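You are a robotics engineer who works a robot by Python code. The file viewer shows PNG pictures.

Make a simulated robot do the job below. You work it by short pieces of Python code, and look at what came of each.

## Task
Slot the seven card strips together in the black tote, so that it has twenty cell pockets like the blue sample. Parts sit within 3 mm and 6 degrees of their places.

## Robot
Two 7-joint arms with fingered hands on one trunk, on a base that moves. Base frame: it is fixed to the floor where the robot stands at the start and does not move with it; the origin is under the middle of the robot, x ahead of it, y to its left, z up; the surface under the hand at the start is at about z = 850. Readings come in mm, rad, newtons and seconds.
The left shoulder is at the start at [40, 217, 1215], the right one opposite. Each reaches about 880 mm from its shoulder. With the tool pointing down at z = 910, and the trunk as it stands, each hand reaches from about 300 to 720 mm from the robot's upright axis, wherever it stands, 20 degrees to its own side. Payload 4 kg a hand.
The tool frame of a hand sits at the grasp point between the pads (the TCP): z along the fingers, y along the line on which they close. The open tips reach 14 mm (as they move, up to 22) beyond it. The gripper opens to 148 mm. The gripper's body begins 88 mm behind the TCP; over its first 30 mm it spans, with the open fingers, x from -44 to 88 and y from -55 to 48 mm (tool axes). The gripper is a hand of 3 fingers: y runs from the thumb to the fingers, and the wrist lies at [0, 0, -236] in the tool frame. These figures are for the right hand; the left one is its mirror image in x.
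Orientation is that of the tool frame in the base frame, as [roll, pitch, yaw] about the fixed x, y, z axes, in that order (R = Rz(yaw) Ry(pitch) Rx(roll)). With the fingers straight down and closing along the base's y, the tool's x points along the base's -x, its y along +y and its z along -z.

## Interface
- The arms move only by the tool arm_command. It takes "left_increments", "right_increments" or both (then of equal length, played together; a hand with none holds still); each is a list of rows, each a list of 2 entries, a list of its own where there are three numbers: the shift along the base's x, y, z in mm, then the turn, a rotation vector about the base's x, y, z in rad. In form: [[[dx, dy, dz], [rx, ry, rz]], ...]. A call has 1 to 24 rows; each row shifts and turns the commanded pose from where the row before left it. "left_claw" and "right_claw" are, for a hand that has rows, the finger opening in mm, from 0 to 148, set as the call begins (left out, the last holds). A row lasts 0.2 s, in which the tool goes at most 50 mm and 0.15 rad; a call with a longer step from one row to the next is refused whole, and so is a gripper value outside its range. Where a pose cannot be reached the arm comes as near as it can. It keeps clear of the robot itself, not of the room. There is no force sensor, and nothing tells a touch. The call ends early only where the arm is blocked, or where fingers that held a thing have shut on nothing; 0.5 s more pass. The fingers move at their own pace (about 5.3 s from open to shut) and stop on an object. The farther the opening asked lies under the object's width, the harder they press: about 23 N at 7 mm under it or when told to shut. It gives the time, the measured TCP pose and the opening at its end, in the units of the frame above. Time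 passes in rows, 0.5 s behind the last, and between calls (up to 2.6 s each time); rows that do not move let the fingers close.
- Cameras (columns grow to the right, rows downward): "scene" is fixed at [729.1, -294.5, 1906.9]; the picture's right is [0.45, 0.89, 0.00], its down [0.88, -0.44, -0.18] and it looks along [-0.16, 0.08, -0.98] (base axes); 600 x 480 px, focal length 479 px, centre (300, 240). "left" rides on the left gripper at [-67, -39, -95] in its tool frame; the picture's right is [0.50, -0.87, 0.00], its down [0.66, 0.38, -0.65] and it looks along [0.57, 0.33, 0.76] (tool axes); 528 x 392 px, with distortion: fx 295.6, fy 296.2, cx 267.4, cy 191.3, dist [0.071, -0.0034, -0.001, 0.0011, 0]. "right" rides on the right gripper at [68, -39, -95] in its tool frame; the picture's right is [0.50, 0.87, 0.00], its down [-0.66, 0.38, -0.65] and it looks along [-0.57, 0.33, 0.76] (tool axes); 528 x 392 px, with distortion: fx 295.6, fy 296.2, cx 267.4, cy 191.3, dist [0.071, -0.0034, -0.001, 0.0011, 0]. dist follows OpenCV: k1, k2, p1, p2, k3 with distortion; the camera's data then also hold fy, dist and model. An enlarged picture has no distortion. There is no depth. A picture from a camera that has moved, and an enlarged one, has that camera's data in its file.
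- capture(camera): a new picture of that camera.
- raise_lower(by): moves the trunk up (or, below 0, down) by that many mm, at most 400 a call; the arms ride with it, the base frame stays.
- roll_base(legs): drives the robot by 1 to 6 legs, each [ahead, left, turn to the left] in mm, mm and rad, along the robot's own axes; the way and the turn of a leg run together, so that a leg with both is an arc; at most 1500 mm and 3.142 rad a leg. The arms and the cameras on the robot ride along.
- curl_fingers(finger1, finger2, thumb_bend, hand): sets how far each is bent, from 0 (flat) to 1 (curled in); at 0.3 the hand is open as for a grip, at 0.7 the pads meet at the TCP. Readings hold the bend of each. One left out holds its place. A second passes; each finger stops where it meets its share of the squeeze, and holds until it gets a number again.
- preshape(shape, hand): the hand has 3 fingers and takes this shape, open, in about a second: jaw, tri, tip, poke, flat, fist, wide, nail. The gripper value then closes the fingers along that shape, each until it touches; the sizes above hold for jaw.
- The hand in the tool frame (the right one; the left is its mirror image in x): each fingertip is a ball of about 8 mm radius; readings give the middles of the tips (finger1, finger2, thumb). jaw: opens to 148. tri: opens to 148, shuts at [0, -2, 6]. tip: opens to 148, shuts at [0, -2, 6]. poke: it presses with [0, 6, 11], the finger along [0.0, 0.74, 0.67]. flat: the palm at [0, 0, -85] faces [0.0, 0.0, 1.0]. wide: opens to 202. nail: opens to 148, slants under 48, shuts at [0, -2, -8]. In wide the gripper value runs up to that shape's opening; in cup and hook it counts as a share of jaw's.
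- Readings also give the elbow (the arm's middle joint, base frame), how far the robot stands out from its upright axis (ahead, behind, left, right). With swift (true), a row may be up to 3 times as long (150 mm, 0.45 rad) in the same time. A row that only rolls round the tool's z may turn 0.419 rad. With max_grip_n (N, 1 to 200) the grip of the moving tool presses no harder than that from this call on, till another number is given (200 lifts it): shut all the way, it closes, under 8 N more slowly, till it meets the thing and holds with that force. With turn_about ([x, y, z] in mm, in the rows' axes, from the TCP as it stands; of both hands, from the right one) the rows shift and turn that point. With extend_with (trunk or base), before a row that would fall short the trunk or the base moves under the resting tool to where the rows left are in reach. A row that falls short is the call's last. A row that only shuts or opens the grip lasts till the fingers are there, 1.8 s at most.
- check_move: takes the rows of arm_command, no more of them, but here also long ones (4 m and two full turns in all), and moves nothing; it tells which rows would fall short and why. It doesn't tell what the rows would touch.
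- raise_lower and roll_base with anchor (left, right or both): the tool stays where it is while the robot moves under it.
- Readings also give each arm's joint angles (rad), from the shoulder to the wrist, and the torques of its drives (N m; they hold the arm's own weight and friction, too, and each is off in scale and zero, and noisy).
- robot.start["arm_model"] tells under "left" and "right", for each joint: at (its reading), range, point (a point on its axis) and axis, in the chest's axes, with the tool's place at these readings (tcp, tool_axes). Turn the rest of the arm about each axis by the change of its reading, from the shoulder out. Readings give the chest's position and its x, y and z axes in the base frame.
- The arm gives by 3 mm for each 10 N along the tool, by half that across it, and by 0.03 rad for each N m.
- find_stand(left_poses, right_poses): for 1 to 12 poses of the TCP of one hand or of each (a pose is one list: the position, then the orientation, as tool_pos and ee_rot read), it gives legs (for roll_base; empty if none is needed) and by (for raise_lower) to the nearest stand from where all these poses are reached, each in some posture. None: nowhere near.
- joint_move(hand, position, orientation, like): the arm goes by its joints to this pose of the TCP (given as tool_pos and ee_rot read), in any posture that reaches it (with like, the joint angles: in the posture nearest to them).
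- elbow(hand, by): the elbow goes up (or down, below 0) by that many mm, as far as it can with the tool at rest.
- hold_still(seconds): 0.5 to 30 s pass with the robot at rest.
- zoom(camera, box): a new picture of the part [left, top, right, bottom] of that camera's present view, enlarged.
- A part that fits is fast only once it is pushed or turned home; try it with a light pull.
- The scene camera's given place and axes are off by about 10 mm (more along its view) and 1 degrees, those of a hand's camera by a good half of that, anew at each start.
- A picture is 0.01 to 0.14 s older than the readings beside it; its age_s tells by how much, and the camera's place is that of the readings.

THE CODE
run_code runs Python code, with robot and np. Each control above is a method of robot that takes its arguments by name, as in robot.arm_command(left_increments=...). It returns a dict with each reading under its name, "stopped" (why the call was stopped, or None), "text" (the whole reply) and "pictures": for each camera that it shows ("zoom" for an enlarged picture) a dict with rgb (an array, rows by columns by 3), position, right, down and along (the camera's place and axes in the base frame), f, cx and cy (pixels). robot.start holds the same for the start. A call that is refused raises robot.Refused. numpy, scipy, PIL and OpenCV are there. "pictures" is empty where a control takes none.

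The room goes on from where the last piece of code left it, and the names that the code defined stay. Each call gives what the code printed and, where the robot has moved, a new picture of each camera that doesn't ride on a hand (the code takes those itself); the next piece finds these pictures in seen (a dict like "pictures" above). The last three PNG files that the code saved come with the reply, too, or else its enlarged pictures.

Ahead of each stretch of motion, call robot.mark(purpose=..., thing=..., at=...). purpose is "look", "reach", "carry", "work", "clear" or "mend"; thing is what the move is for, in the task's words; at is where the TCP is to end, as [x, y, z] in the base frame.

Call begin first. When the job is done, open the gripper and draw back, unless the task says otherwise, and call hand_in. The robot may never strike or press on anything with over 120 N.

Request:
begin()

```text
The code runs in /workdir/runs/start0.
t: 0.0
left_tool_pos: [450.4, 40.9, 1090.5]
left_ee_rot: [3.14, -0.001, -3.141]
left_finger_gap: 147.9
left_shape: jaw
left_bend: [0.3, 0.3, 0.3]
left_fingertips: [[-71.1, 41.8, 6.1], [71.6, 41.3, 6.3], [-0.4, -82.0, 5.8]]
left_joint angles: [1.84, 0.347, -1.564, 1.78, -1.951, 1.972, -0.777]
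left_joint torques: [18.39, -0.5, 9.33, 0.26, 0.12, 0.42, -0.15]
left_elbow: [382.4, 312.1, 1309.5]
right_tool_pos: [383.0, -331.0, 1141.7]
right_ee_rot: [3.14, -0.001, 3.141]
right_finger_gap: 147.9
right_shape: jaw
right_bend: [0.3, 0.3, 0.3]
right_fingertips: [[71.9, 41.1, 5.6], [-71.2, 41.0, 5.8], [-0.2, -82.1, 6.3]]
right_joint angles: [-0.323, 2.325, 0.401, 2.054, -1.358, 1.47, 1.799]
right_joint torques: [7.54, 6.92, 3.48, -3.01, -0.05, 0.23, -0.02]
right_elbow: [149.4, -474.0, 1451.5]
trunk travel left (down, up): [-386.0, 120.0]
robot x, y, heading: [-0.1, -0.4, -0.004]
stands out: [545.0, 276.0, 365.0, 557.0]
chest position: [5.3, -1.6, 1214.6]
chest axes: [[1.0, 0.0, -0.004], [0.0, 1.0, 0.0012], [0.004, -0.0012, 1.0]]
at 0 s; pictures: scene
```

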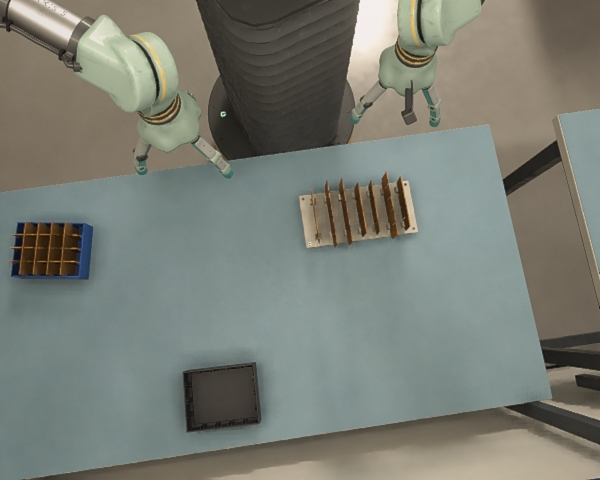

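```python
from PIL import Image
import json
def sv(p,name):
    Image.fromarray(np.asarray(p['rgb']).astype(np.uint8)).save(name)
Z={}
for n,b in dict(rack=[290,160,430,265],tote=[170,350,275,440],blue=[0,205,105,295]).items():
    r=robot.zoom(camera='scene',box=b); Z[n]=r['pictures']['zoom']; sv(Z[n],n+'.png')
    print({k:(v if k!='rgb' else np.shape(v)) for k,v in Z[n].items()})
print(r['text'])
print(robot.start.keys()); print(robot.start['arm_model'])
print({k:(v if k!='rgb' else np.shape(v)) for k,v in robot.start['pictures']['scene'].items()})
```

```text
{'position': array([ 729.1, -294.5, 1906.9]), 'right': array([0.4501, 0.893 , 0.    ]), 'down': array([ 0.8788, -0.4429, -0.1778]), 'along': array([-0.1587,  0.08  , -0.9841]), 'f': 2054.3, 'cx': 42.9, 'cy': 357.9, 'age_s': 0.098, 'rgb': (480, 600, 3)}
{'position': array([ 729.1, -294.5, 1906.9]), 'right': array([0.4501, 0.893 , 0.    ]), 'down': array([ 0.8788, -0.4429, -0.1778]), 'along': array([-0.1587,  0.08  , -0.9841]), 'f': 2556.5, 'cx': 713.3, 'cy': -586.7, 'age_s': 0.098, 'rgb': (480, 600, 3)}
{'position': array([ 729.1, -294.5, 1906.9]), 'right': array([0.4501, 0.893 , 0.    ]), 'down': array([ 0.8788, -0.4429, -0.1778]), 'along': array([-0.1587,  0.08  , -0.9841]), 'f': 2556.5, 'cx': 1600.0, 'cy': 186.7, 'age_s': 0.098, 'rgb': (480, 600, 3)}
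5.33 times; it has an f, cx and cy of its own
dict_keys(['stopped', 'text', 't', 'left_tool_pos', 'left_ee_rot', 'left_finger_gap', 'left_shape', 'left_bend', 'left_fingertips', 'left_joint angles', 'left_joint torques', 'left_elbow', 'right_tool_pos', 'right_ee_rot', 'right_finger_gap', 'right_shape', 'right_bend', 'right_fingertips', 'right_joint angles', 'right_joint torques', 'right_elbow', 'trunk travel left (down, up)', 'robot x, y, heading', 'stands out', 'chest position', 'chest axes', 'pictures', 'arm_model'])
{'left': {'at': [1.84028, 0.34697, -1.56312, 1.78058, -1.95163, 1.97222, -0.77685], 'range': [[-1.15192, 2.96706], [-0.40143, 2.56563], [-2.56563, 2.56563], [0.03491, 2.51327], [-2.86234, 2.86234], [-2.86234, 2.86234], [-3.00197, 3.00197]], 'point': [[35.1, 147.8, 0.8], [35.1, 218.0, 0.7], [134.3, 255.3, 28.5], [375.6, 314.0, 96.4], [415.8, 230.1, 108.5], [440.2, 43.0, 117.1], [440.6, 42.9, 62.1]], 'axis': [[0.0, -1.0, 0.0012], [-0.2702, 0.0011, 0.9628], [-0.9055, -0.3403, -0.2537], [0.2727, -0.0084, -0.9621], [-0.1296, 0.9905, -0.0453], [0.6138, 0.6083, 0.5032], [-0.0067, 0.0017, 1.0]], 'slides': [False, False, False, False, False, False, False], 'tcp': [441.8, 42.6, -118.6], 'tool_axes': [[-1.0, -0.0006, -0.0067], [-0.0006, 1.0, -0.0017], [0.0067, -0.0017, -1.0]]}, 'right': {'at': [-0.32341, 2.32548, 0.40143, 2.05355, -1.35874, 1.47027, 1.79996], 'range': [[-1.15192, 2.96706], [-0.40143, 2.56563], [-2.56563, 2.56563], [0.03491, 2.51327], [-2.86234, 2.86234], [-2.86234, 2.86234], [-3.00197, 3.00197]], 'point': [[35.1, -145.0, 1.1], [35.1, -215.1, 1.2], [58.7, -294.9, 72.6], [142.6, -472.9, 238.5], [228.8, -437.4, 227.2], [371.1, -328.8, 166.9], [371.6, -328.9, 111.9]], 'axis': [[0.0, -1.0, 0.0012], [-0.9494, 0.0004, 0.314], [0.2151, -0.7278, 0.6512], [-0.1604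, 0.6315, 0.7586], [0.7534, 0.5748, -0.3192], [-0.1922, 0.8432, -0.5022], [0.0085, -0.0004, -1.0]], 'slides': [False, False, False, False, False, False, False], 'tcp': [373.1, -328.9, -68.8], 'tool_axes': [[-1.0, 0.0003, -0.0085], [0.0004, 1.0, -0.0004], [0.0085, -0.0004, -1.0]]}}
{'position': array([ 729.1, -294.5, 1906.9]), 'right': array([0.4501, 0.893 , 0.    ]), 'down': array([ 0.8788, -0.4429, -0.1778]), 'along': array([-0.1587,  0.08  , -0.9841]), 'f': 479.3, 'cx': 300.0, 'cy': 240.0, 'age_s': 0.098, 'rgb': (480, 600, 3)}
at 0 s; pictures: rack.png, tote.png, blue.png
```

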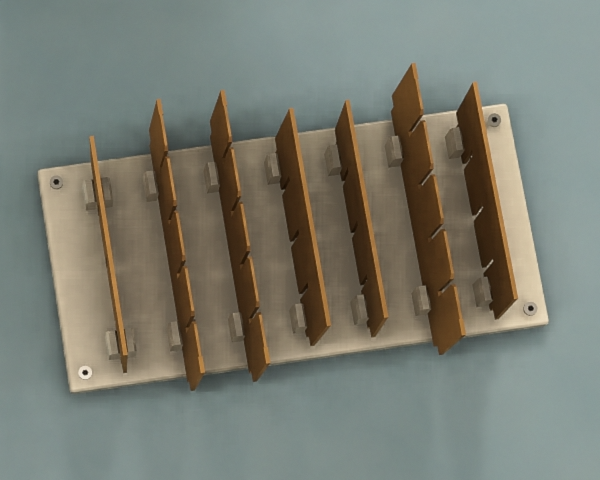

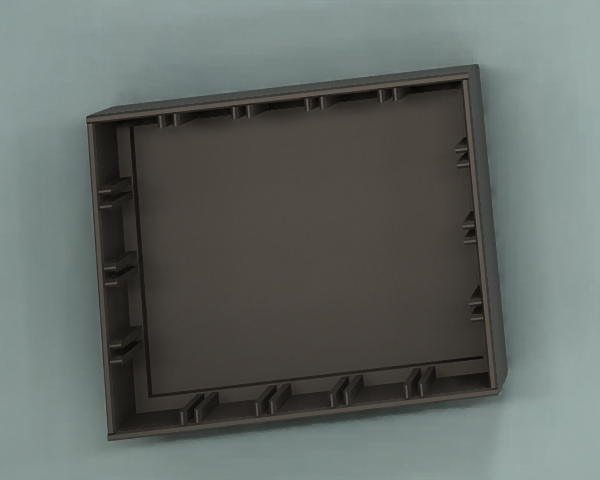

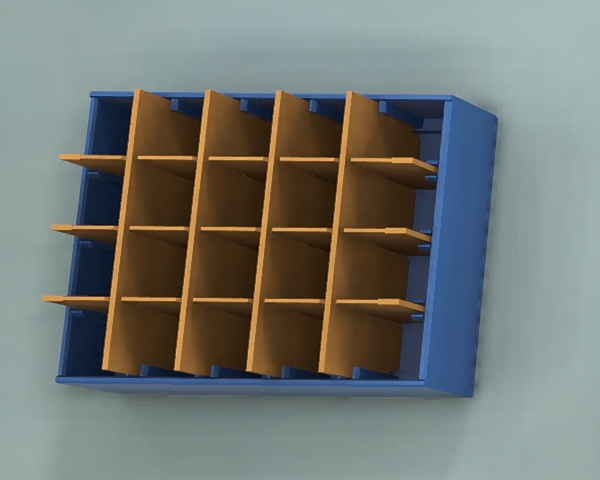

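```python
import cv2
def zm(cam,b,name,scale=1.6):
    r=robot.zoom(camera=cam,box=b); p=r['pictures']['zoom']; Z[name]=p
    im=Image.fromarray(np.asarray(p['rgb']).astype(np.uint8))
    im.resize((int(im.width*scale),int(im.height*scale)),Image.LANCZOS).save(name+'.png'); return p
zm('scene',[295,175,395,255],'rackA',2)
zm('scene',[335,165,435,245],'rackB',2)
L=robot.capture(camera='left')['pictures']['left']; R=robot.capture(camera='right')['pictures']['right']
Image.fromarray(np.hstack([L['rgb'],R['rgb']]).astype(np.uint8)).save('hands.png')
for p in (L,R): print({k:(v if k!='rgb' else np.shape(v)) for k,v in p.items()})
```

```text
{'position': array([5.1920e+02, 7.0000e-01, 1.1837e+03]), 'right': array([-4.989e-01, -8.666e-01,  1.000e-04]), 'down': array([-0.6551,  0.3772,  0.6546]), 'along': array([-0.5674,  0.3265, -0.756 ]), 'f': 295.6, 'cx': 267.4, 'cy': 191.3, 'fy': 296.2, 'dist': array([ 0.071 , -0.0034, -0.001 ,  0.0011,  0.    ]), 'model': 'radial', 'age_s': 0.1, 'rgb': (392, 528, 3)}
{'position': array([ 315.8, -370.8, 1236.1]), 'right': array([-5.00e-01,  8.66e-01,  5.00e-04]), 'down': array([0.6542, 0.3773, 0.6555]), 'along': array([ 0.5674,  0.3281, -0.7552]), 'f': 295.6, 'cx': 267.4, 'cy': 191.3, 'fy': 296.2, 'dist': array([ 0.071 , -0.0034, -0.001 ,  0.0011,  0.    ]), 'model': 'radial', 'age_s': 0.09, 'rgb': (392, 528, 3)}
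at 0 s; pictures: rackA.png, rackB.png, hands.png
```

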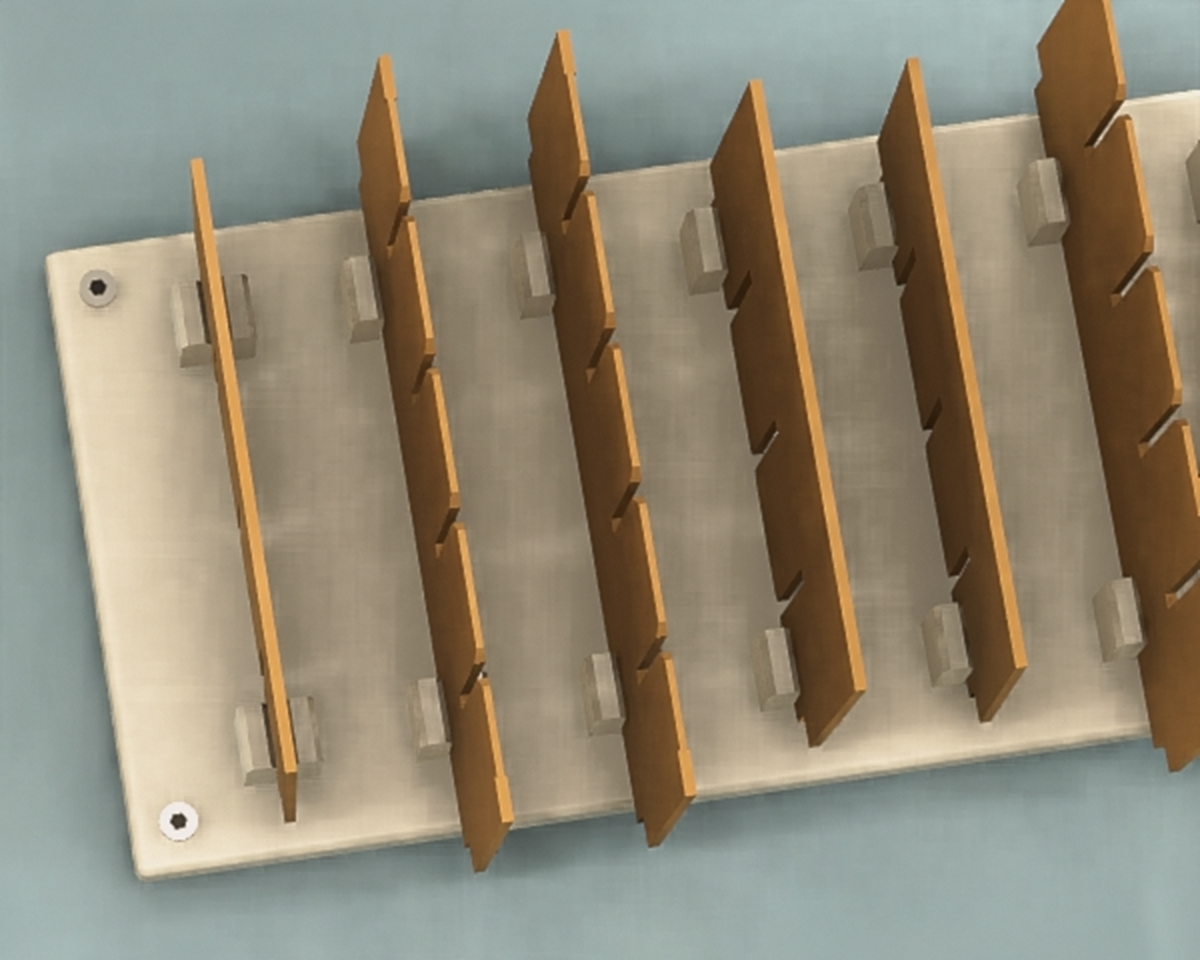

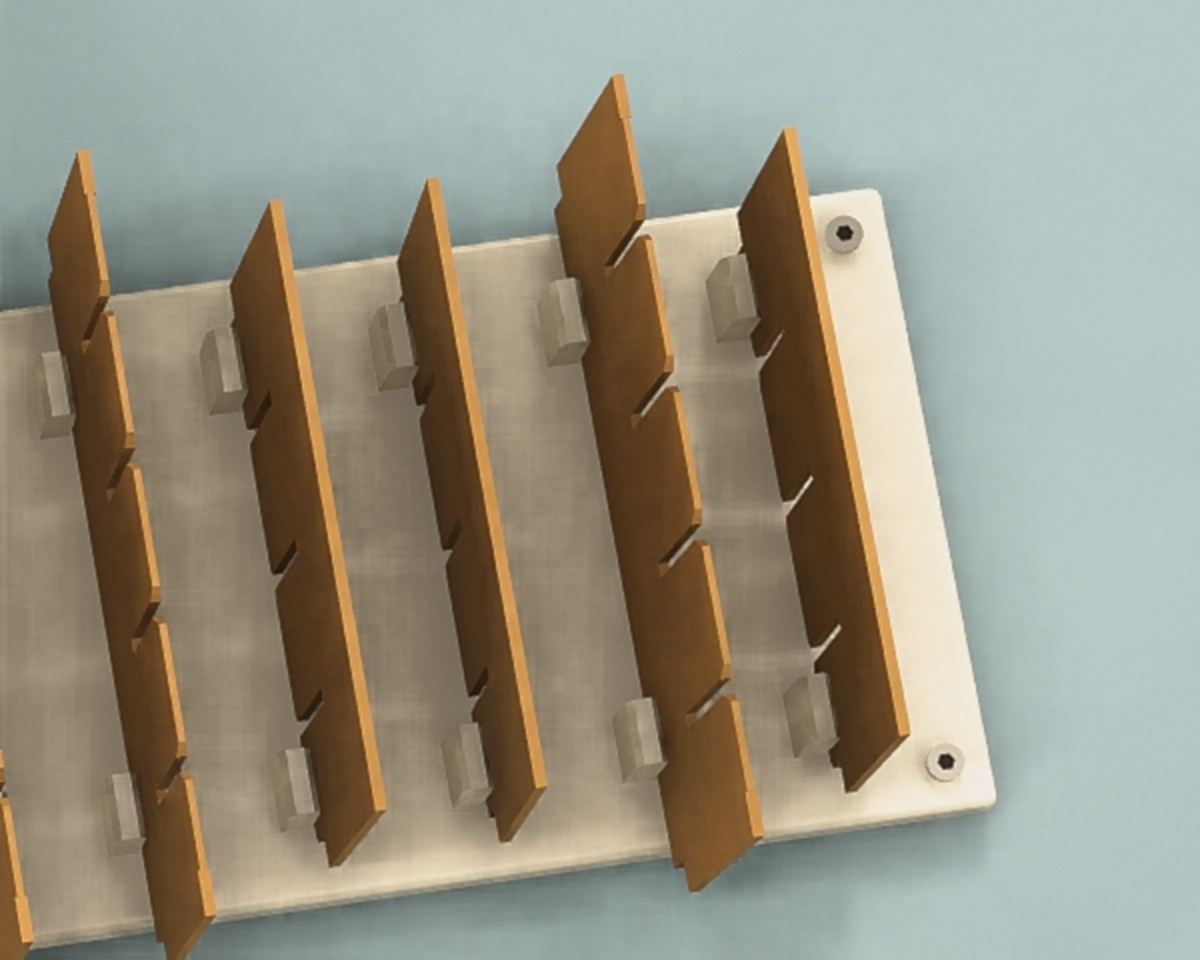

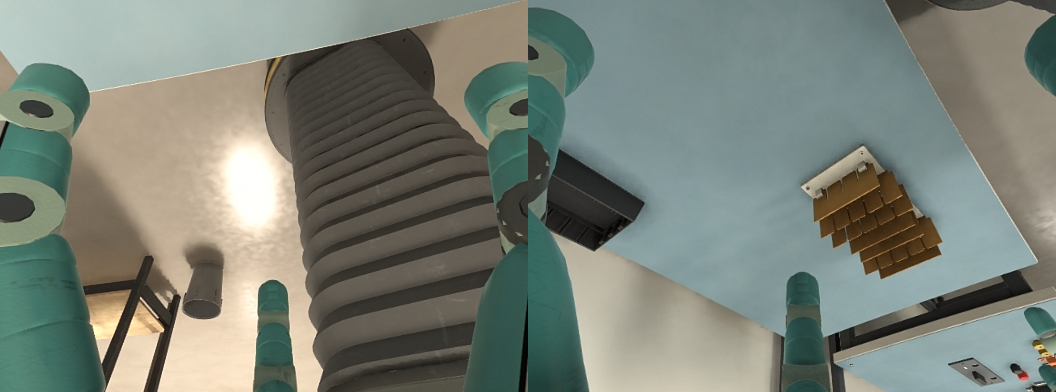

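```python
p=zm('right',[262,135,432,285],'r_rack',2)
print({k:(v if k!='rgb' else np.shape(v)) for k,v in p.items()})
p=zm('right',[0,140,140,260],'r_tote',2)
print({k:(v if k!='rgb' else np.shape(v)) for k,v in p.items()})
p=zm('scene',[172,355,272,435],'toteA',2)
print({k:(v if k!='rgb' else np.shape(v)) for k,v in p.items()})
```

```text
{'position': array([ 315.8, -370.8, 1236.1]), 'right': array([-5.00e-01,  8.66e-01,  5.00e-04]), 'down': array([0.6542, 0.3773, 0.6555]), 'along': array([ 0.5674,  0.3281, -0.7552]), 'f': 779.4, 'cx': 58.8, 'cy': 147.6, 'age_s': 0.09, 'rgb': (393, 528, 3)}
{'position': array([ 315.8, -370.8, 1236.1]), 'right': array([-5.00e-01,  8.66e-01,  5.00e-04]), 'down': array([0.6542, 0.3773, 0.6555]), 'along': array([ 0.5674,  0.3281, -0.7552]), 'f': 983.9, 'cx': 879.9, 'cy': 167.6, 'age_s': 0.09, 'rgb': (393, 528, 3)}
{'position': array([ 729.1, -294.5, 1906.9]), 'right': array([0.4501, 0.893 , 0.    ]), 'down': array([ 0.8788, -0.4429, -0.1778]), 'along': array([-0.1587,  0.08  , -0.9841]), 'f': 2876.1, 'cx': 768.0, 'cy': -690.0, 'age_s': 0.098, 'rgb': (480, 600, 3)}
at 0 s; pictures: r_rack.png, r_tote.png, toteA.png
```

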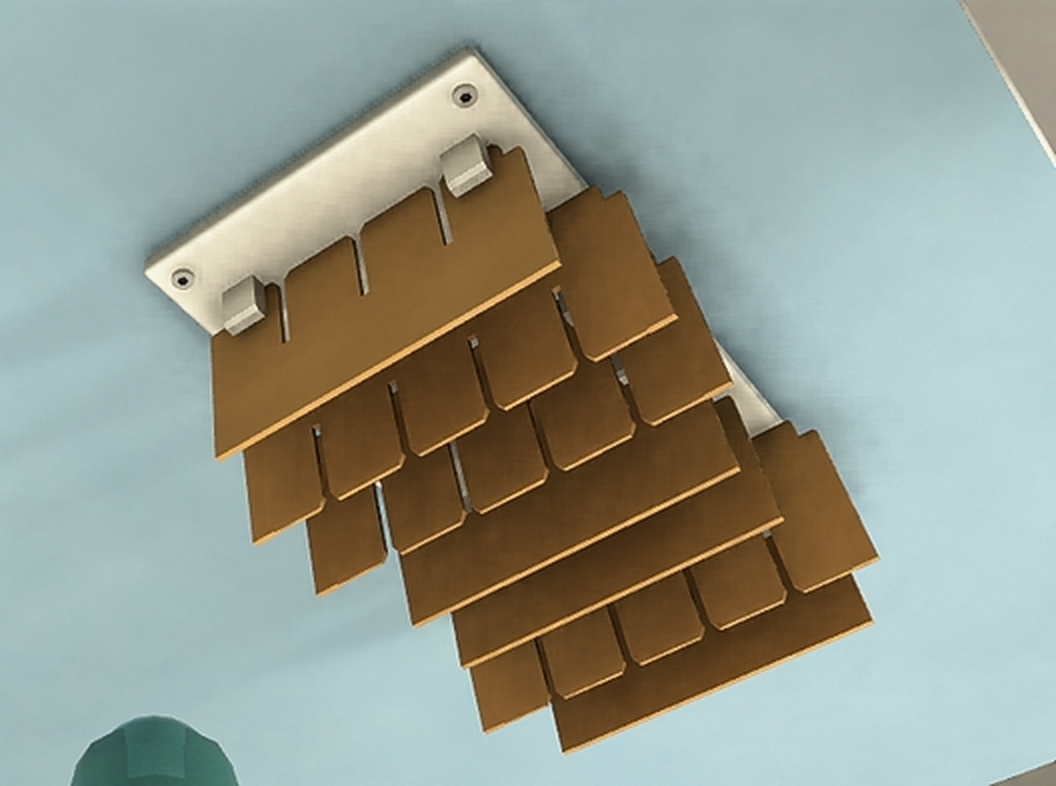

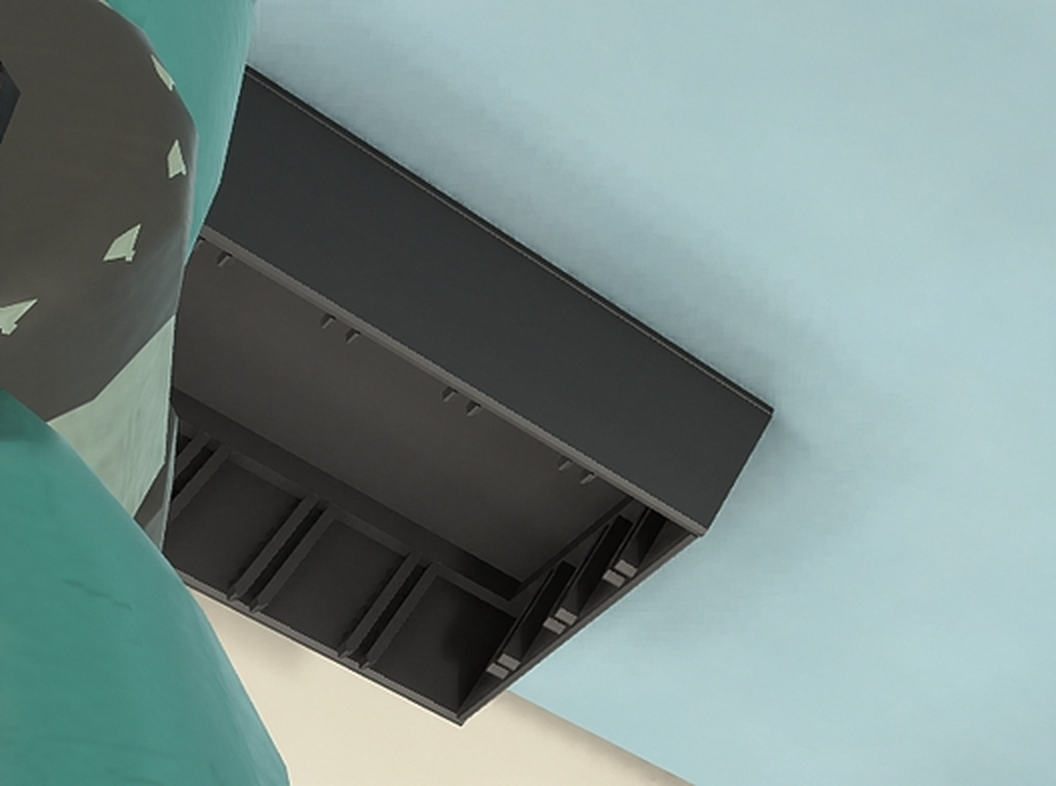

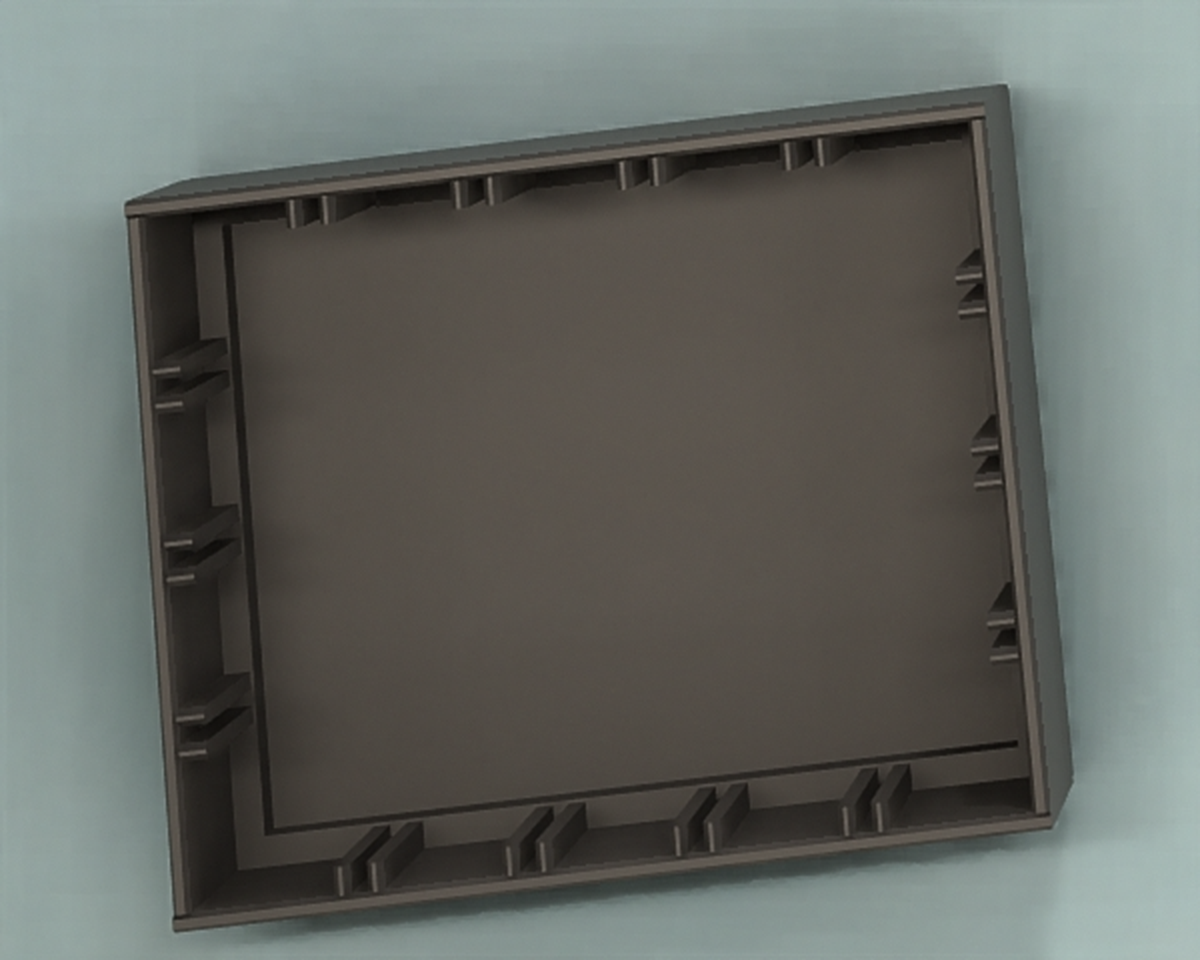

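```python
np.set_printoptions(precision=2,suppress=True,linewidth=160)
def ray(p,u,v):
    d=np.array(p['along'])+np.array(p['right'])*(u-p['cx'])/p['f']+np.array(p['down'])*(v-p['cy'])/p.get('fy',p['f'])
    return np.array(p['position'],float),d/np.linalg.norm(d)
def onz(p,u,v,z):
    o,d=ray(p,u,v); return o+d*(z-o[2])/d[2]
def tri(rs):
    A=np.zeros((3,3));b=np.zeros(3)
    for o,d in rs:
        M=np.eye(3)-np.outer(d,d);A+=M;b+=M@o
    X=np.linalg.solve(A,b)
    return X,[float(np.linalg.norm(np.cross(X-o,d))) for o,d in rs]
def proj(p,X):
    X=np.asarray(X,float)-p['position']
    z=X@p['along']; return np.stack([p['cx']+p['f']*(X@p['right'])/z,p['cy']+p.get('fy',p['f'])*(X@p['down'])/z],-1)
pairs={'screwA':(('rackA',98,288),(465,97)),'screwB':(('rackA',178,821),(183,279)),
's1n':(('rackA',197,159),(560,264)),'s1f':(('rackA',291,771),(216,459)),
's2n':(('rackA',385,56),(677,316)),'s2f':(('rackA',507,822),(254,543)),
's3n':(('rackA',563,31),(733,382)),'s3f':(('rackA',690,796),(318,595)),
's4n':(('rackA',756,81),(739,468)),'s4f':(('rackA',860,690),(413,625)),
's5n':(('rackA',913,59),(783,519)),'s5f':(('rackA',1021,666),(463,667)),
's6n':(('rackB',618,75),(878,558)),'s6f':(('rackB',758,837),(485,731)),
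's7n':(('rackB',789,128),(872,622)),'s7f':(('rackB',904,736),(564,751)),
'toteTR':(('toteA',985,104),(708,531)),'toteBR':(('toteA',1052,827),(461,724)),'toteTRb':(('toteA',1008,85),(773,411))}
for k,((n,u,v),(a,b)) in pairs.items():
    q=Z['r_tote'] if 'tote' in k else Z['r_rack']
    X,e=tri([ray(Z[n],u/2,v/2),ray(q,a/2,b/2)]); print(k,X,np.round(e,1))
for u,v in [(125,203),(985,104),(1052,827),(174,932)]: print(onz(Z['toteA'],u/2,v/2,900))
```

```text
screwA [ 480.81 -161.39  864.99] [0. 0.]
screwB [ 578.08 -194.65  865.41] [0.8 0.8]
s1n [ 482.16 -142.79  926.45] [0.3 0.3]
s1f [ 588.09 -179.32  926.67] [1. 1.]
s2n [ 480.32 -104.45  926.95] [0.4 0.4]
s2f [ 612.96 -150.08  927.64] [0.9 0.9]
s3n [490.57 -74.31 927.43] [0.4 0.4]
s3f [ 623.18 -119.67  928.46] [0.7 0.7]
s4n [514.49 -48.53 928.49] [0.1 0.1]
s4f [620.09 -84.82 928.89] [0.9 0.9]
s5n [523.63 -22.13 929.53] [0.1 0.1]
s5f [628.96 -58.01 929.83] [0.7 0.7]
s6n [521.77  15.91 930.06] [0.1 0.1]
s6f [653.83 -28.94 930.29] [0.8 0.8]
s7n [544.27  37.79 930.95] [0.3 0.3]
s7f [649.56   2.34 930.43] [0.7 0.7]
toteTR [ 753.39 -414.87  900.07] [3.2 3.2]
toteBR [ 863.14 -456.53  901.92] [4.3 4.3]
toteTRb [ 753.35 -414.98  856.91] [3.4 3.4]
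[ 702.53 -548.84  900.  ]
[ 753.45 -411.62  900.  ]
[ 863.64 -452.45  900.  ]
[ 812.99 -589.69  900.  ]
at 0 s; pictures: none, as the robot has not moved
```

```python
from scipy.spatial.transform import Rotation as Rot
from scipy.optimize import least_squares
S0=robot.start['pictures']['scene']
for uv in [(0,192),(489,124),(551,399),(10,479)]: print(onz(S0,*uv,855))
def pose(x,y,z,deg): return [x,y,z,np.pi,0,np.radians(deg)]
P=[pose(535,-161,925,161),pose(597,20,925,161),pose(597,20,1010,161),pose(757,-490,925,249.6),pose(810,-510,925,249.6),pose(810,-510,1000,249.6),pose(768,-540,925,159.7),pose(798,-461,1000,159.7)]
try:
    r=robot.find_stand(right_poses=P); print(r['text'])
except Exception as e: print(e)
zm('scene',[150,0,450,240],'base',1.6)
zm('right',[280,230,528,392],'r_other',1.6)
zm('left',[200,0,528,245],'l_base',1.6);
```

```text
[ 153.85 -767.59  855.  ]
[512.36 308.34 855.  ]
[1100.75  109.61  855.  ]
[ 736.14 -962.41  855.  ]
legs: [[75.0, -300.0, 0.0], [0.0, 0.0, 1.047]]
by: 0.0
at 0 s; pictures: scene, base.png, r_other.png, l_base.png
```

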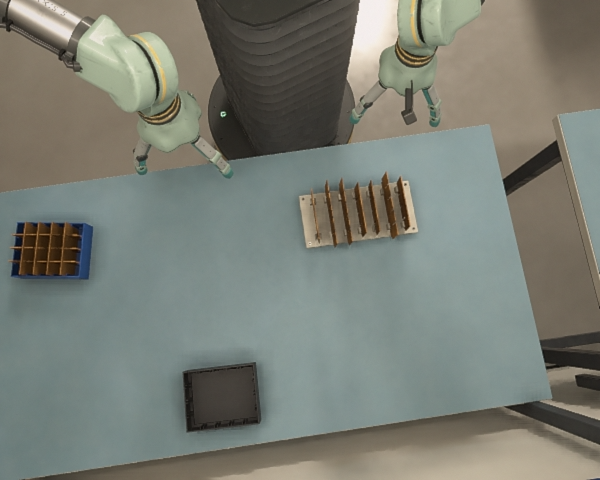

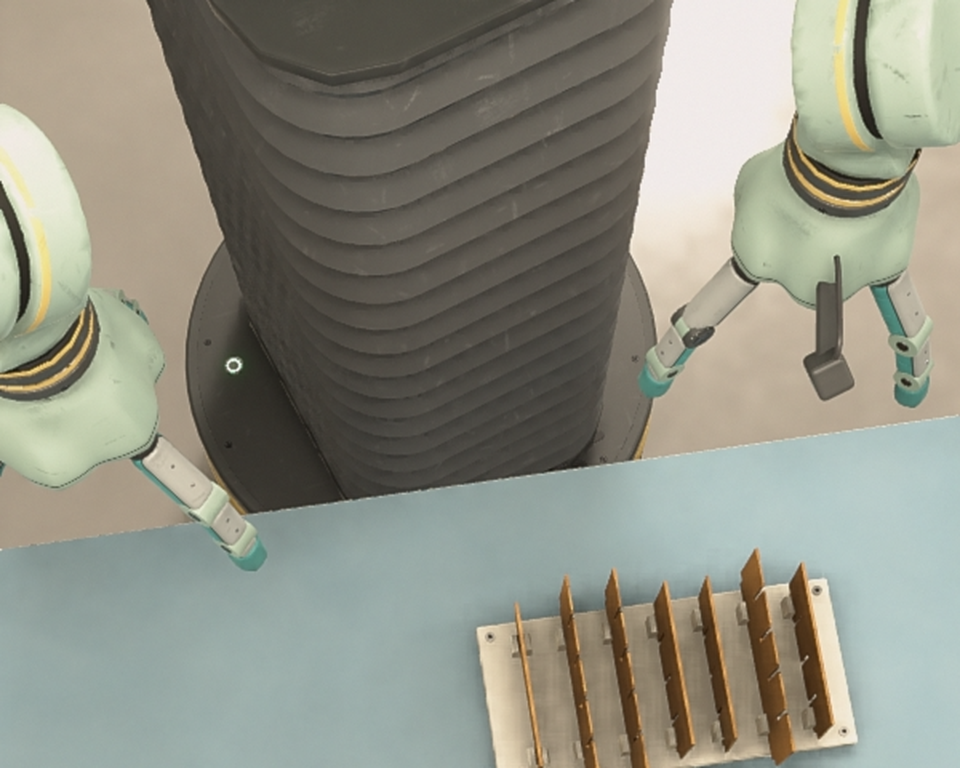

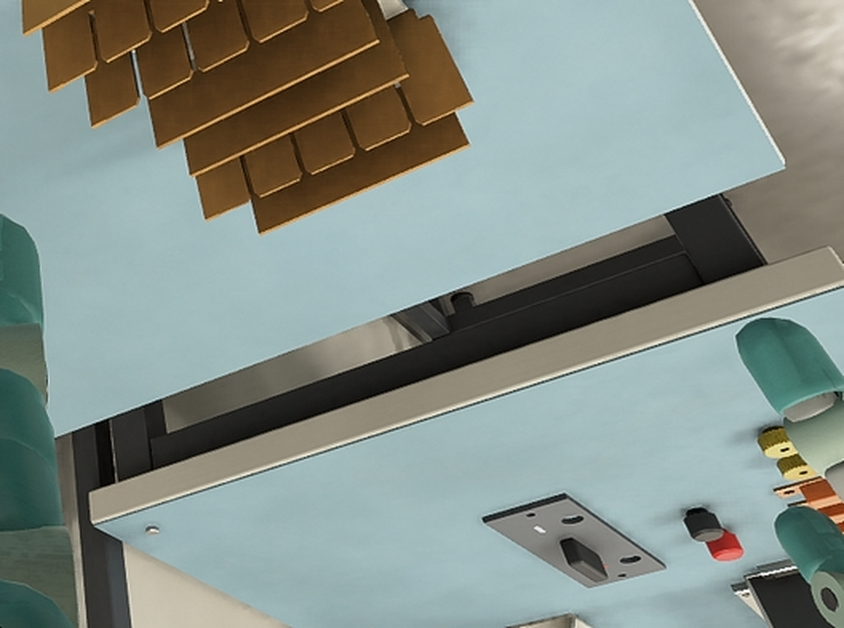

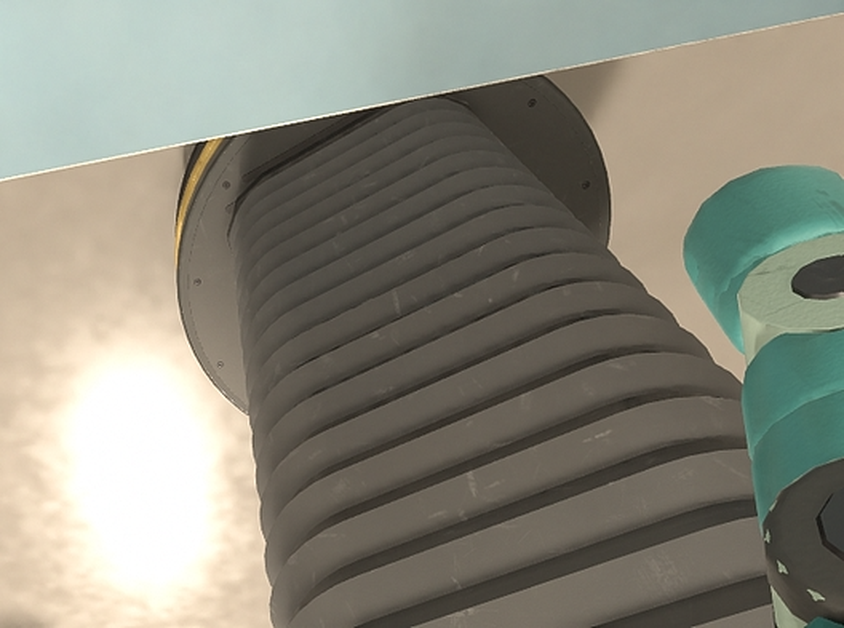

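```python
AM=robot.start['arm_model']['right']
q0=np.array(AM['at']);PT=np.array(AM['point']);AX=np.array(AM['axis']);RG=np.array(AM['range'])
def fk(q):
    R=np.eye(3);t=np.zeros(3);pts=[]
    for i in range(7):
        pts.append(R@PT[i]+t)
        Ri=Rot.from_rotvec(AX[i]/np.linalg.norm(AX[i])*(q[i]-q0[i])).as_matrix()
        t=R@(PT[i]-Ri@PT[i])+t;R=R@Ri
    return R@np.array(AM['tcp'])+t,R@np.array(AM['tool_axes']).T,np.array(pts)
def Rz(d): return Rot.from_euler('z',d,degrees=True).as_matrix()
def Rdown(d): return Rot.from_euler('xyz',[np.pi,0,np.radians(d)]).as_matrix()
def ik(p,Rm,qi):
    def f(q):
        a,B,_=fk(q);return np.r_[(a-p),300*Rot.from_matrix(B@Rm.T).as_rotvec(),0.7*(q-qi)]
    s=least_squares(f,np.clip(qi,RG[:,0]+.06,RG[:,1]-.06),bounds=(RG[:,0]+.05,RG[:,1]-.05),max_nfev=40);return s.x,np.linalg.norm(s.fun[:6])
# trunk silhouettes
for n,uvs in (('base',[(147,0),(225,240),(668,10),(628,260)]),('l_base',[(236,280),(270,600),(600,240),(740,385)])):
    for u,v in uvs:
        o,d=ray(Z[n],u/1.6,v/1.6);dd=d[:2]/np.linalg.norm(d[:2]);nn=np.array([-dd[1],dd[0]]);h=o[:2]@nn
        print(n,round(np.degrees(np.arctan2(*(nn*np.sign(h))[::-1]))),round(abs(h)))
T=[(535,-161,1000,161),(597,20,925,161),(680,-300,1000,200),(810,-510,1000,249.6),(810,-510,915,249.6),(680,-300,1000,200),(768,-540,915,159.7)]
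nn=np.array([.9487,-.3161]);tt=np.array([.3161,.9487])
for n_,t_,h in [(166,-261,60),(190,-261,60),(190,-150,60),(190,-150,71),(190,-200,71),(190,-150,45),(190,-100,30),(220,0,-18)]:
    b=n_*nn+t_*tt;q=q0.copy();out=[]
    for x,y,z,a in T:
        p=Rz(-h)@(np.array([x,y,z])-[b[0],b[1],1215]);p[0]-=5
        q,e=ik(p,Rz(-h)@Rdown(a),q);out.append((round(e,1),q.copy()))
    print(n_,t_,h,b,[o[0] for o in out]);print('  ',out[1][1],out[4][1],out[6][1])
```

```text
base -99 179
base -99 178
base 53 206
base 52 211
l_base 68 192
l_base 68 193
l_base -68 196
l_base -68 195
166 -261 60 [  74.98 -300.08] [np.float64(50.8), np.float64(48.9), np.float64(0.0), np.float64(0.0), np.float64(0.0), np.float64(0.0), np.float64(0.0)]
   [-1.1   2.52  0.5   1.47 -1.13  1.05  2.95] [ 0.24  1.9  -1.12  1.3  -1.18  1.06  0.38] [-0.17  2.07 -1.21  1.48 -0.45  0.7   1.62]
190 -261 60 [  97.75 -307.67] [np.float64(63.0), np.float64(62.0), np.float64(0.0), np.float64(0.0), np.float64(0.0), np.float64(0.0), np.float64(0.0)]
   [-1.1   2.52  0.53  1.5  -1.13  1.05  2.95] [ 0.29  1.94 -1.18  1.44 -1.21  0.99  0.49] [-0.07  2.09 -1.25  1.6  -0.59  0.63  1.77]
190 -150 60 [ 132.84 -202.36] [np.float64(63.4), np.float64(67.9), np.float64(0.0), np.float64(0.0), np.float64(0.0), np.float64(0.0), np.float64(0.0)]
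   [-0.88  2.52  0.14  1.86 -0.87  0.68  2.95] [ 0.56  2.03 -1.6   1.42 -1.05  0.92  0.21] [ 0.23  2.1  -1.67  1.53 -0.44  0.66  1.41]
190 -150 71 [ 132.84 -202.36] [np.float64(66.6), np.float64(48.4), np.float64(0.0), np.float64(0.0), np.float64(0.0), np.float64(0.0), np.float64(0.0)]
   [-0.73  2.52 -0.24  2.06 -0.64  0.36  2.95] [ 0.91  2.2  -1.99  1.36 -1.05  0.96  0.09] [ 0.56  2.16 -2.14  1.46 -0.3   0.7   1.2 ]
190 -200 71 [ 117.03 -249.8 ] [np.float64(55.9), np.float64(46.2), np.float64(0.0), np.float64(0.0), np.float64(0.0), np.float64(0.0), np.float64(0.0)]
   [-0.81  2.52 -0.09  1.88 -0.69  0.54  2.95] [ 0.79  2.14 -1.87  1.41 -1.03  0.92  0.21] [ 0.36  2.13 -1.97  1.53 -0.21  0.65  1.25]
190 -150 45 [ 132.84 -202.36] [np.float64(70.9), np.float64(90.6), np.float64(0.0), np.float64(0.0), np.float64(0.0), np.float64(0.0), np.float64(0.0)]
   [-1.1   2.52  0.68  1.71 -1.26  1.05  2.95] [ 0.04  1.85 -0.75  1.4  -1.4   1.13  0.4 ] [ 0.05  1.98 -1.    1.54 -1.14  0.88  1.92]
190 -100 30 [ 148.64 -154.93] [np.float64(71.2), np.float64(130.5), np.float64(0.0), np.float64(0.0), np.float64(0.0), np.float64(0.0), np.float64(0.0)]
   [-1.1   2.52  0.82  1.87 -1.37  1.03  2.95] [-0.89  1.92  0.27  1.27 -1.46  1.23  0.31] [-0.48  1.72  0.05  1.43 -1.75  1.39  1.91]
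220 0 -18 [208.71 -69.54] [np.float64(126.6), np.float64(304.1), np.float64(99.5), np.float64(126.1), np.float64(153.4), np.float64(99.5), np.float64(119.5)]
   [-1.1   2.52  1.08  2.36 -1.65  0.83  2.95] [-1.1   2.52  0.66  1.49 -1.35  0.91  0.38] [-1.1   2.52  0.6   1.46 -1.31  0.93  1.87]
at 0 s; pictures: none, as the robot has not moved
```

```python
rng=np.random.default_rng(0)
def best(p,Rm,n=14):
    bs=None
    for i in range(n):
        qi=np.array([0,1.9,-.8,1.5,-1.1,1.,0])+rng.normal(size=7)*np.array([.6,.4,.8,.3,.4,.3,1.2])
        q,e=ik(p,Rm,qi)
        m=np.min(np.minimum(q-RG[:,0],RG[:,1]-q))
        if e<1 and q[5]>0 and (bs is None or m>bs[0]): bs=(m,q)
    return bs
T=[(535,-161,1000,341),(535,-161,915,341),(597,20,915,341),(810,-510,1000,249.6),(810,-510,905,249.6),(768,-540,915,339.7),(798,-461,915,339.7)]
for n_,t_,h in [(166,-261,60),(170,-150,60),(170,-50,60),(155,-150,45),(150,-100,30)]:
    b=n_*nn+t_*tt;print(n_,t_,h,b)
    for x,y,z,a in T:
        p=Rz(-h)@(np.array([x,y,z])-[b[0],b[1],1215]);p[0]-=5
        bs=best(p,Rz(-h)@Rdown(a))
        print('   ',None if bs is None else (round(bs[0],2),bs[1],Rz(h)@fk(bs[1])[2][3]+[b[0],b[1],1215]))
```

```text
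166 -261 60 [  74.98 -300.08]
    (np.float64(0.23), array([ 1.76,  1.25, -1.73,  2.29, -2.11,  1.88,  0.24]), array([ 641.75, -422.42, 1239.84]))
    (np.float64(0.25), array([ 1.11,  1.23, -1.27,  2.26, -2.38,  1.9 ,  0.21]), array([ 637.6 , -424.08, 1157.87]))
    (np.float64(0.62), array([ 1.66,  0.77, -1.95,  1.53, -1.92,  1.5 ,  0.11]), array([ 622.1 , -249.97, 1232.74]))
    (np.float64(0.56), array([ 0.39,  2.  , -1.06,  1.33, -1.34,  1.32,  0.34]), array([ 557.33, -579.94, 1341.38]))
    (np.float64(0.71), array([ 0.37,  1.86, -1.19,  1.3 , -1.28,  1.09,  0.41]), array([ 580.  , -571.66, 1292.43]))
    (np.float64(0.59), array([ 0.67,  1.97, -1.45,  1.48, -1.38,  1.07, -1.09]), array([ 545.24, -611.1 , 1309.22]))
    (np.float64(0.75), array([ 0.85,  1.81, -1.34,  1.43, -1.71,  1.34, -0.96]), array([ 572.12, -592.54, 1260.28]))
170 -150 60 [ 113.86 -196.04]
    None
    None
    (np.float64(0.52), array([ 1.41,  1.05, -1.58,  2.  , -2.25,  1.77,  0.21]), array([ 681.85, -247.64, 1183.68]))
    (np.float64(0.45), array([ 0.68,  2.12, -1.43,  1.33, -1.29,  1.29,  0.13]), array([ 551.2 , -523.83, 1346.52]))
    (np.float64(0.6), array([ 0.46,  1.97, -1.58,  1.3 , -0.92,  0.93,  0.1 ]), array([ 593.26, -492.03, 1318.68]))
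    (np.float64(0.5), array([ 0.32,  2.06, -1.68,  1.43, -0.59,  0.76, -1.67]), array([ 583.53, -484.41, 1354.21]))
    (np.float64(0.56), array([ 0.89,  2.01, -1.59,  1.48, -1.49,  1.15, -1.13]), array([ 565.84, -530.9 , 1295.81]))
170 -50 60 [ 145.47 -101.17]
    None
    None
    (np.float64(0.18), array([ 1.13,  1.27, -1.31,  2.33, -2.37,  1.87,  0.26]), array([ 707.13, -239.54, 1165.82]))
    (np.float64(0.52), array([-0.45,  2.05, -1.8 ,  1.19,  0.41,  1.27, -1.08]), array([ 669.2 , -299.12, 1348.11]))
    (np.float64(0.73), array([ 1.66,  1.21,  1.83,  1.16,  0.96,  1.51, -1.37]), array([ 705.12, -266.18, 1218.28]))
    (np.float64(0.56), array([ 0.19,  1.98, -2.  ,  1.26,  0.07,  0.88, -2.37]), array([ 630.7 , -381.64, 1333.7 ]))
    (np.float64(0.51), array([ 0.39,  2.06, -1.73,  1.39, -0.6 ,  0.79, -1.71]), array([ 610.65, -398.13, 1349.28]))
155 -150 45 [  99.63 -191.3 ]
    (np.float64(0.11), array([ 1.68,  1.17, -1.63,  2.41, -2.12,  1.91,  0.17]), array([ 626.06, -427.4 , 1234.07]))
    (np.float64(0.13), array([ 0.88,  1.1 , -0.99,  2.38, -2.57,  2.18, -0.04]), array([ 608.91, -429.66, 1108.84]))
    (np.float64(0.77), array([ 1.58,  0.68, -1.8 ,  1.74, -2.08,  1.61,  0.12]), array([ 637.01, -252.45, 1212.7 ]))
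    (np.float64(0.72), array([ 0.11,  1.85, -0.56,  1.21, -1.58,  1.52,  0.18]), array([ 539.26, -558.72, 1303.65]))
    (np.float64(0.94), array([ 1.06,  1.62, -1.4 ,  1.18, -1.86,  1.52,  0.23]), array([ 543.48, -569.72, 1216.46]))
    (np.float64(0.78), array([ 0.86,  1.78, -1.33,  1.36, -1.71,  1.38, -1.28]), array([ 510.49, -598.21, 1253.7 ]))
    (np.float64(0.93), array([ 0.71,  1.63, -1.01,  1.35, -1.9 ,  1.53, -1.16]), array([ 545.43, -567.5 , 1224.64]))
150 -100 30 [ 110.7  -142.28]
    (np.float64(0.18), array([ 1.41,  0.93, -1.3 ,  2.33, -2.29,  2.17, -0.08]), array([ 593.62, -431.36, 1187.46]))
    (np.float64(0.2), array([ 1.13,  0.93, -1.28,  2.31, -2.52,  2.1 , -0.1 ]), array([ 579.73, -437.05, 1122.31]))
    (np.float64(0.76), array([ 1.58,  0.45, -1.81,  1.67, -2.06,  1.6 ,  0.03]), array([ 610.65, -253.9 , 1214.52]))
    (np.float64(0.75), array([ 1.78,  1.3 , -1.82,  1.02, -2.11,  1.9 , -0.02]), array([ 528.43, -546.96, 1235.53]))
    (np.float64(0.85), array([ 1.36,  1.28, -1.56,  0.98, -2.02,  1.66,  0.07]), array([ 532.24, -541.7 , 1190.03]))
    (np.float64(0.81), array([ 1.26,  1.44, -1.44,  1.19, -2.05,  1.67, -1.46]), array([ 491.46, -584.92, 1197.68]))
    (np.float64(0.72), array([ 1.28,  1.29, -1.39,  1.18, -2.15,  1.75, -1.35]), array([ 528.66, -545.37, 1184.74]))
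at 0 s; pictures: none, as the robot has not moved
```

```python
for u,v in [(0,181),(844,14)]:
    X=onz(Z['l_base'],u/1.6,v/1.6,853);print(X,X[:2]@nn)
for u,v in [(692,0),(785,165)]:
    X=onz(Z['r_other'],u/1.6,v/1.6,853);print(X,X[:2]@nn)
for uv in [(0,192),(489,124)]: print(onz(S0,*uv,853)[:2]@nn)
# sharp reference pictures while nothing hides the things
zm('scene',[5,212,105,292],'blueA',2)
zm('right',[275,140,375,215],'r_rack1',2)
zm('right',[320,205,420,280],'r_rack2',2)
r=robot.capture(camera='right');print(r.keys())
ST0=robot.start
```

```text
[456.63 125.71 853.  ] 393.46710685783887
[ 349.59 -181.67  853.  ] 389.08627098018417
[460.75 147.16 853.  ] 390.5956436385338
[521.89 319.81 853.  ] 394.0299473150127
387.8415017668587
387.85922686565334
dict_keys(['stopped', 'text', 'taken', 'pictures'])
at 0 s; pictures: blueA.png, r_rack1.png, r_rack2.png
```

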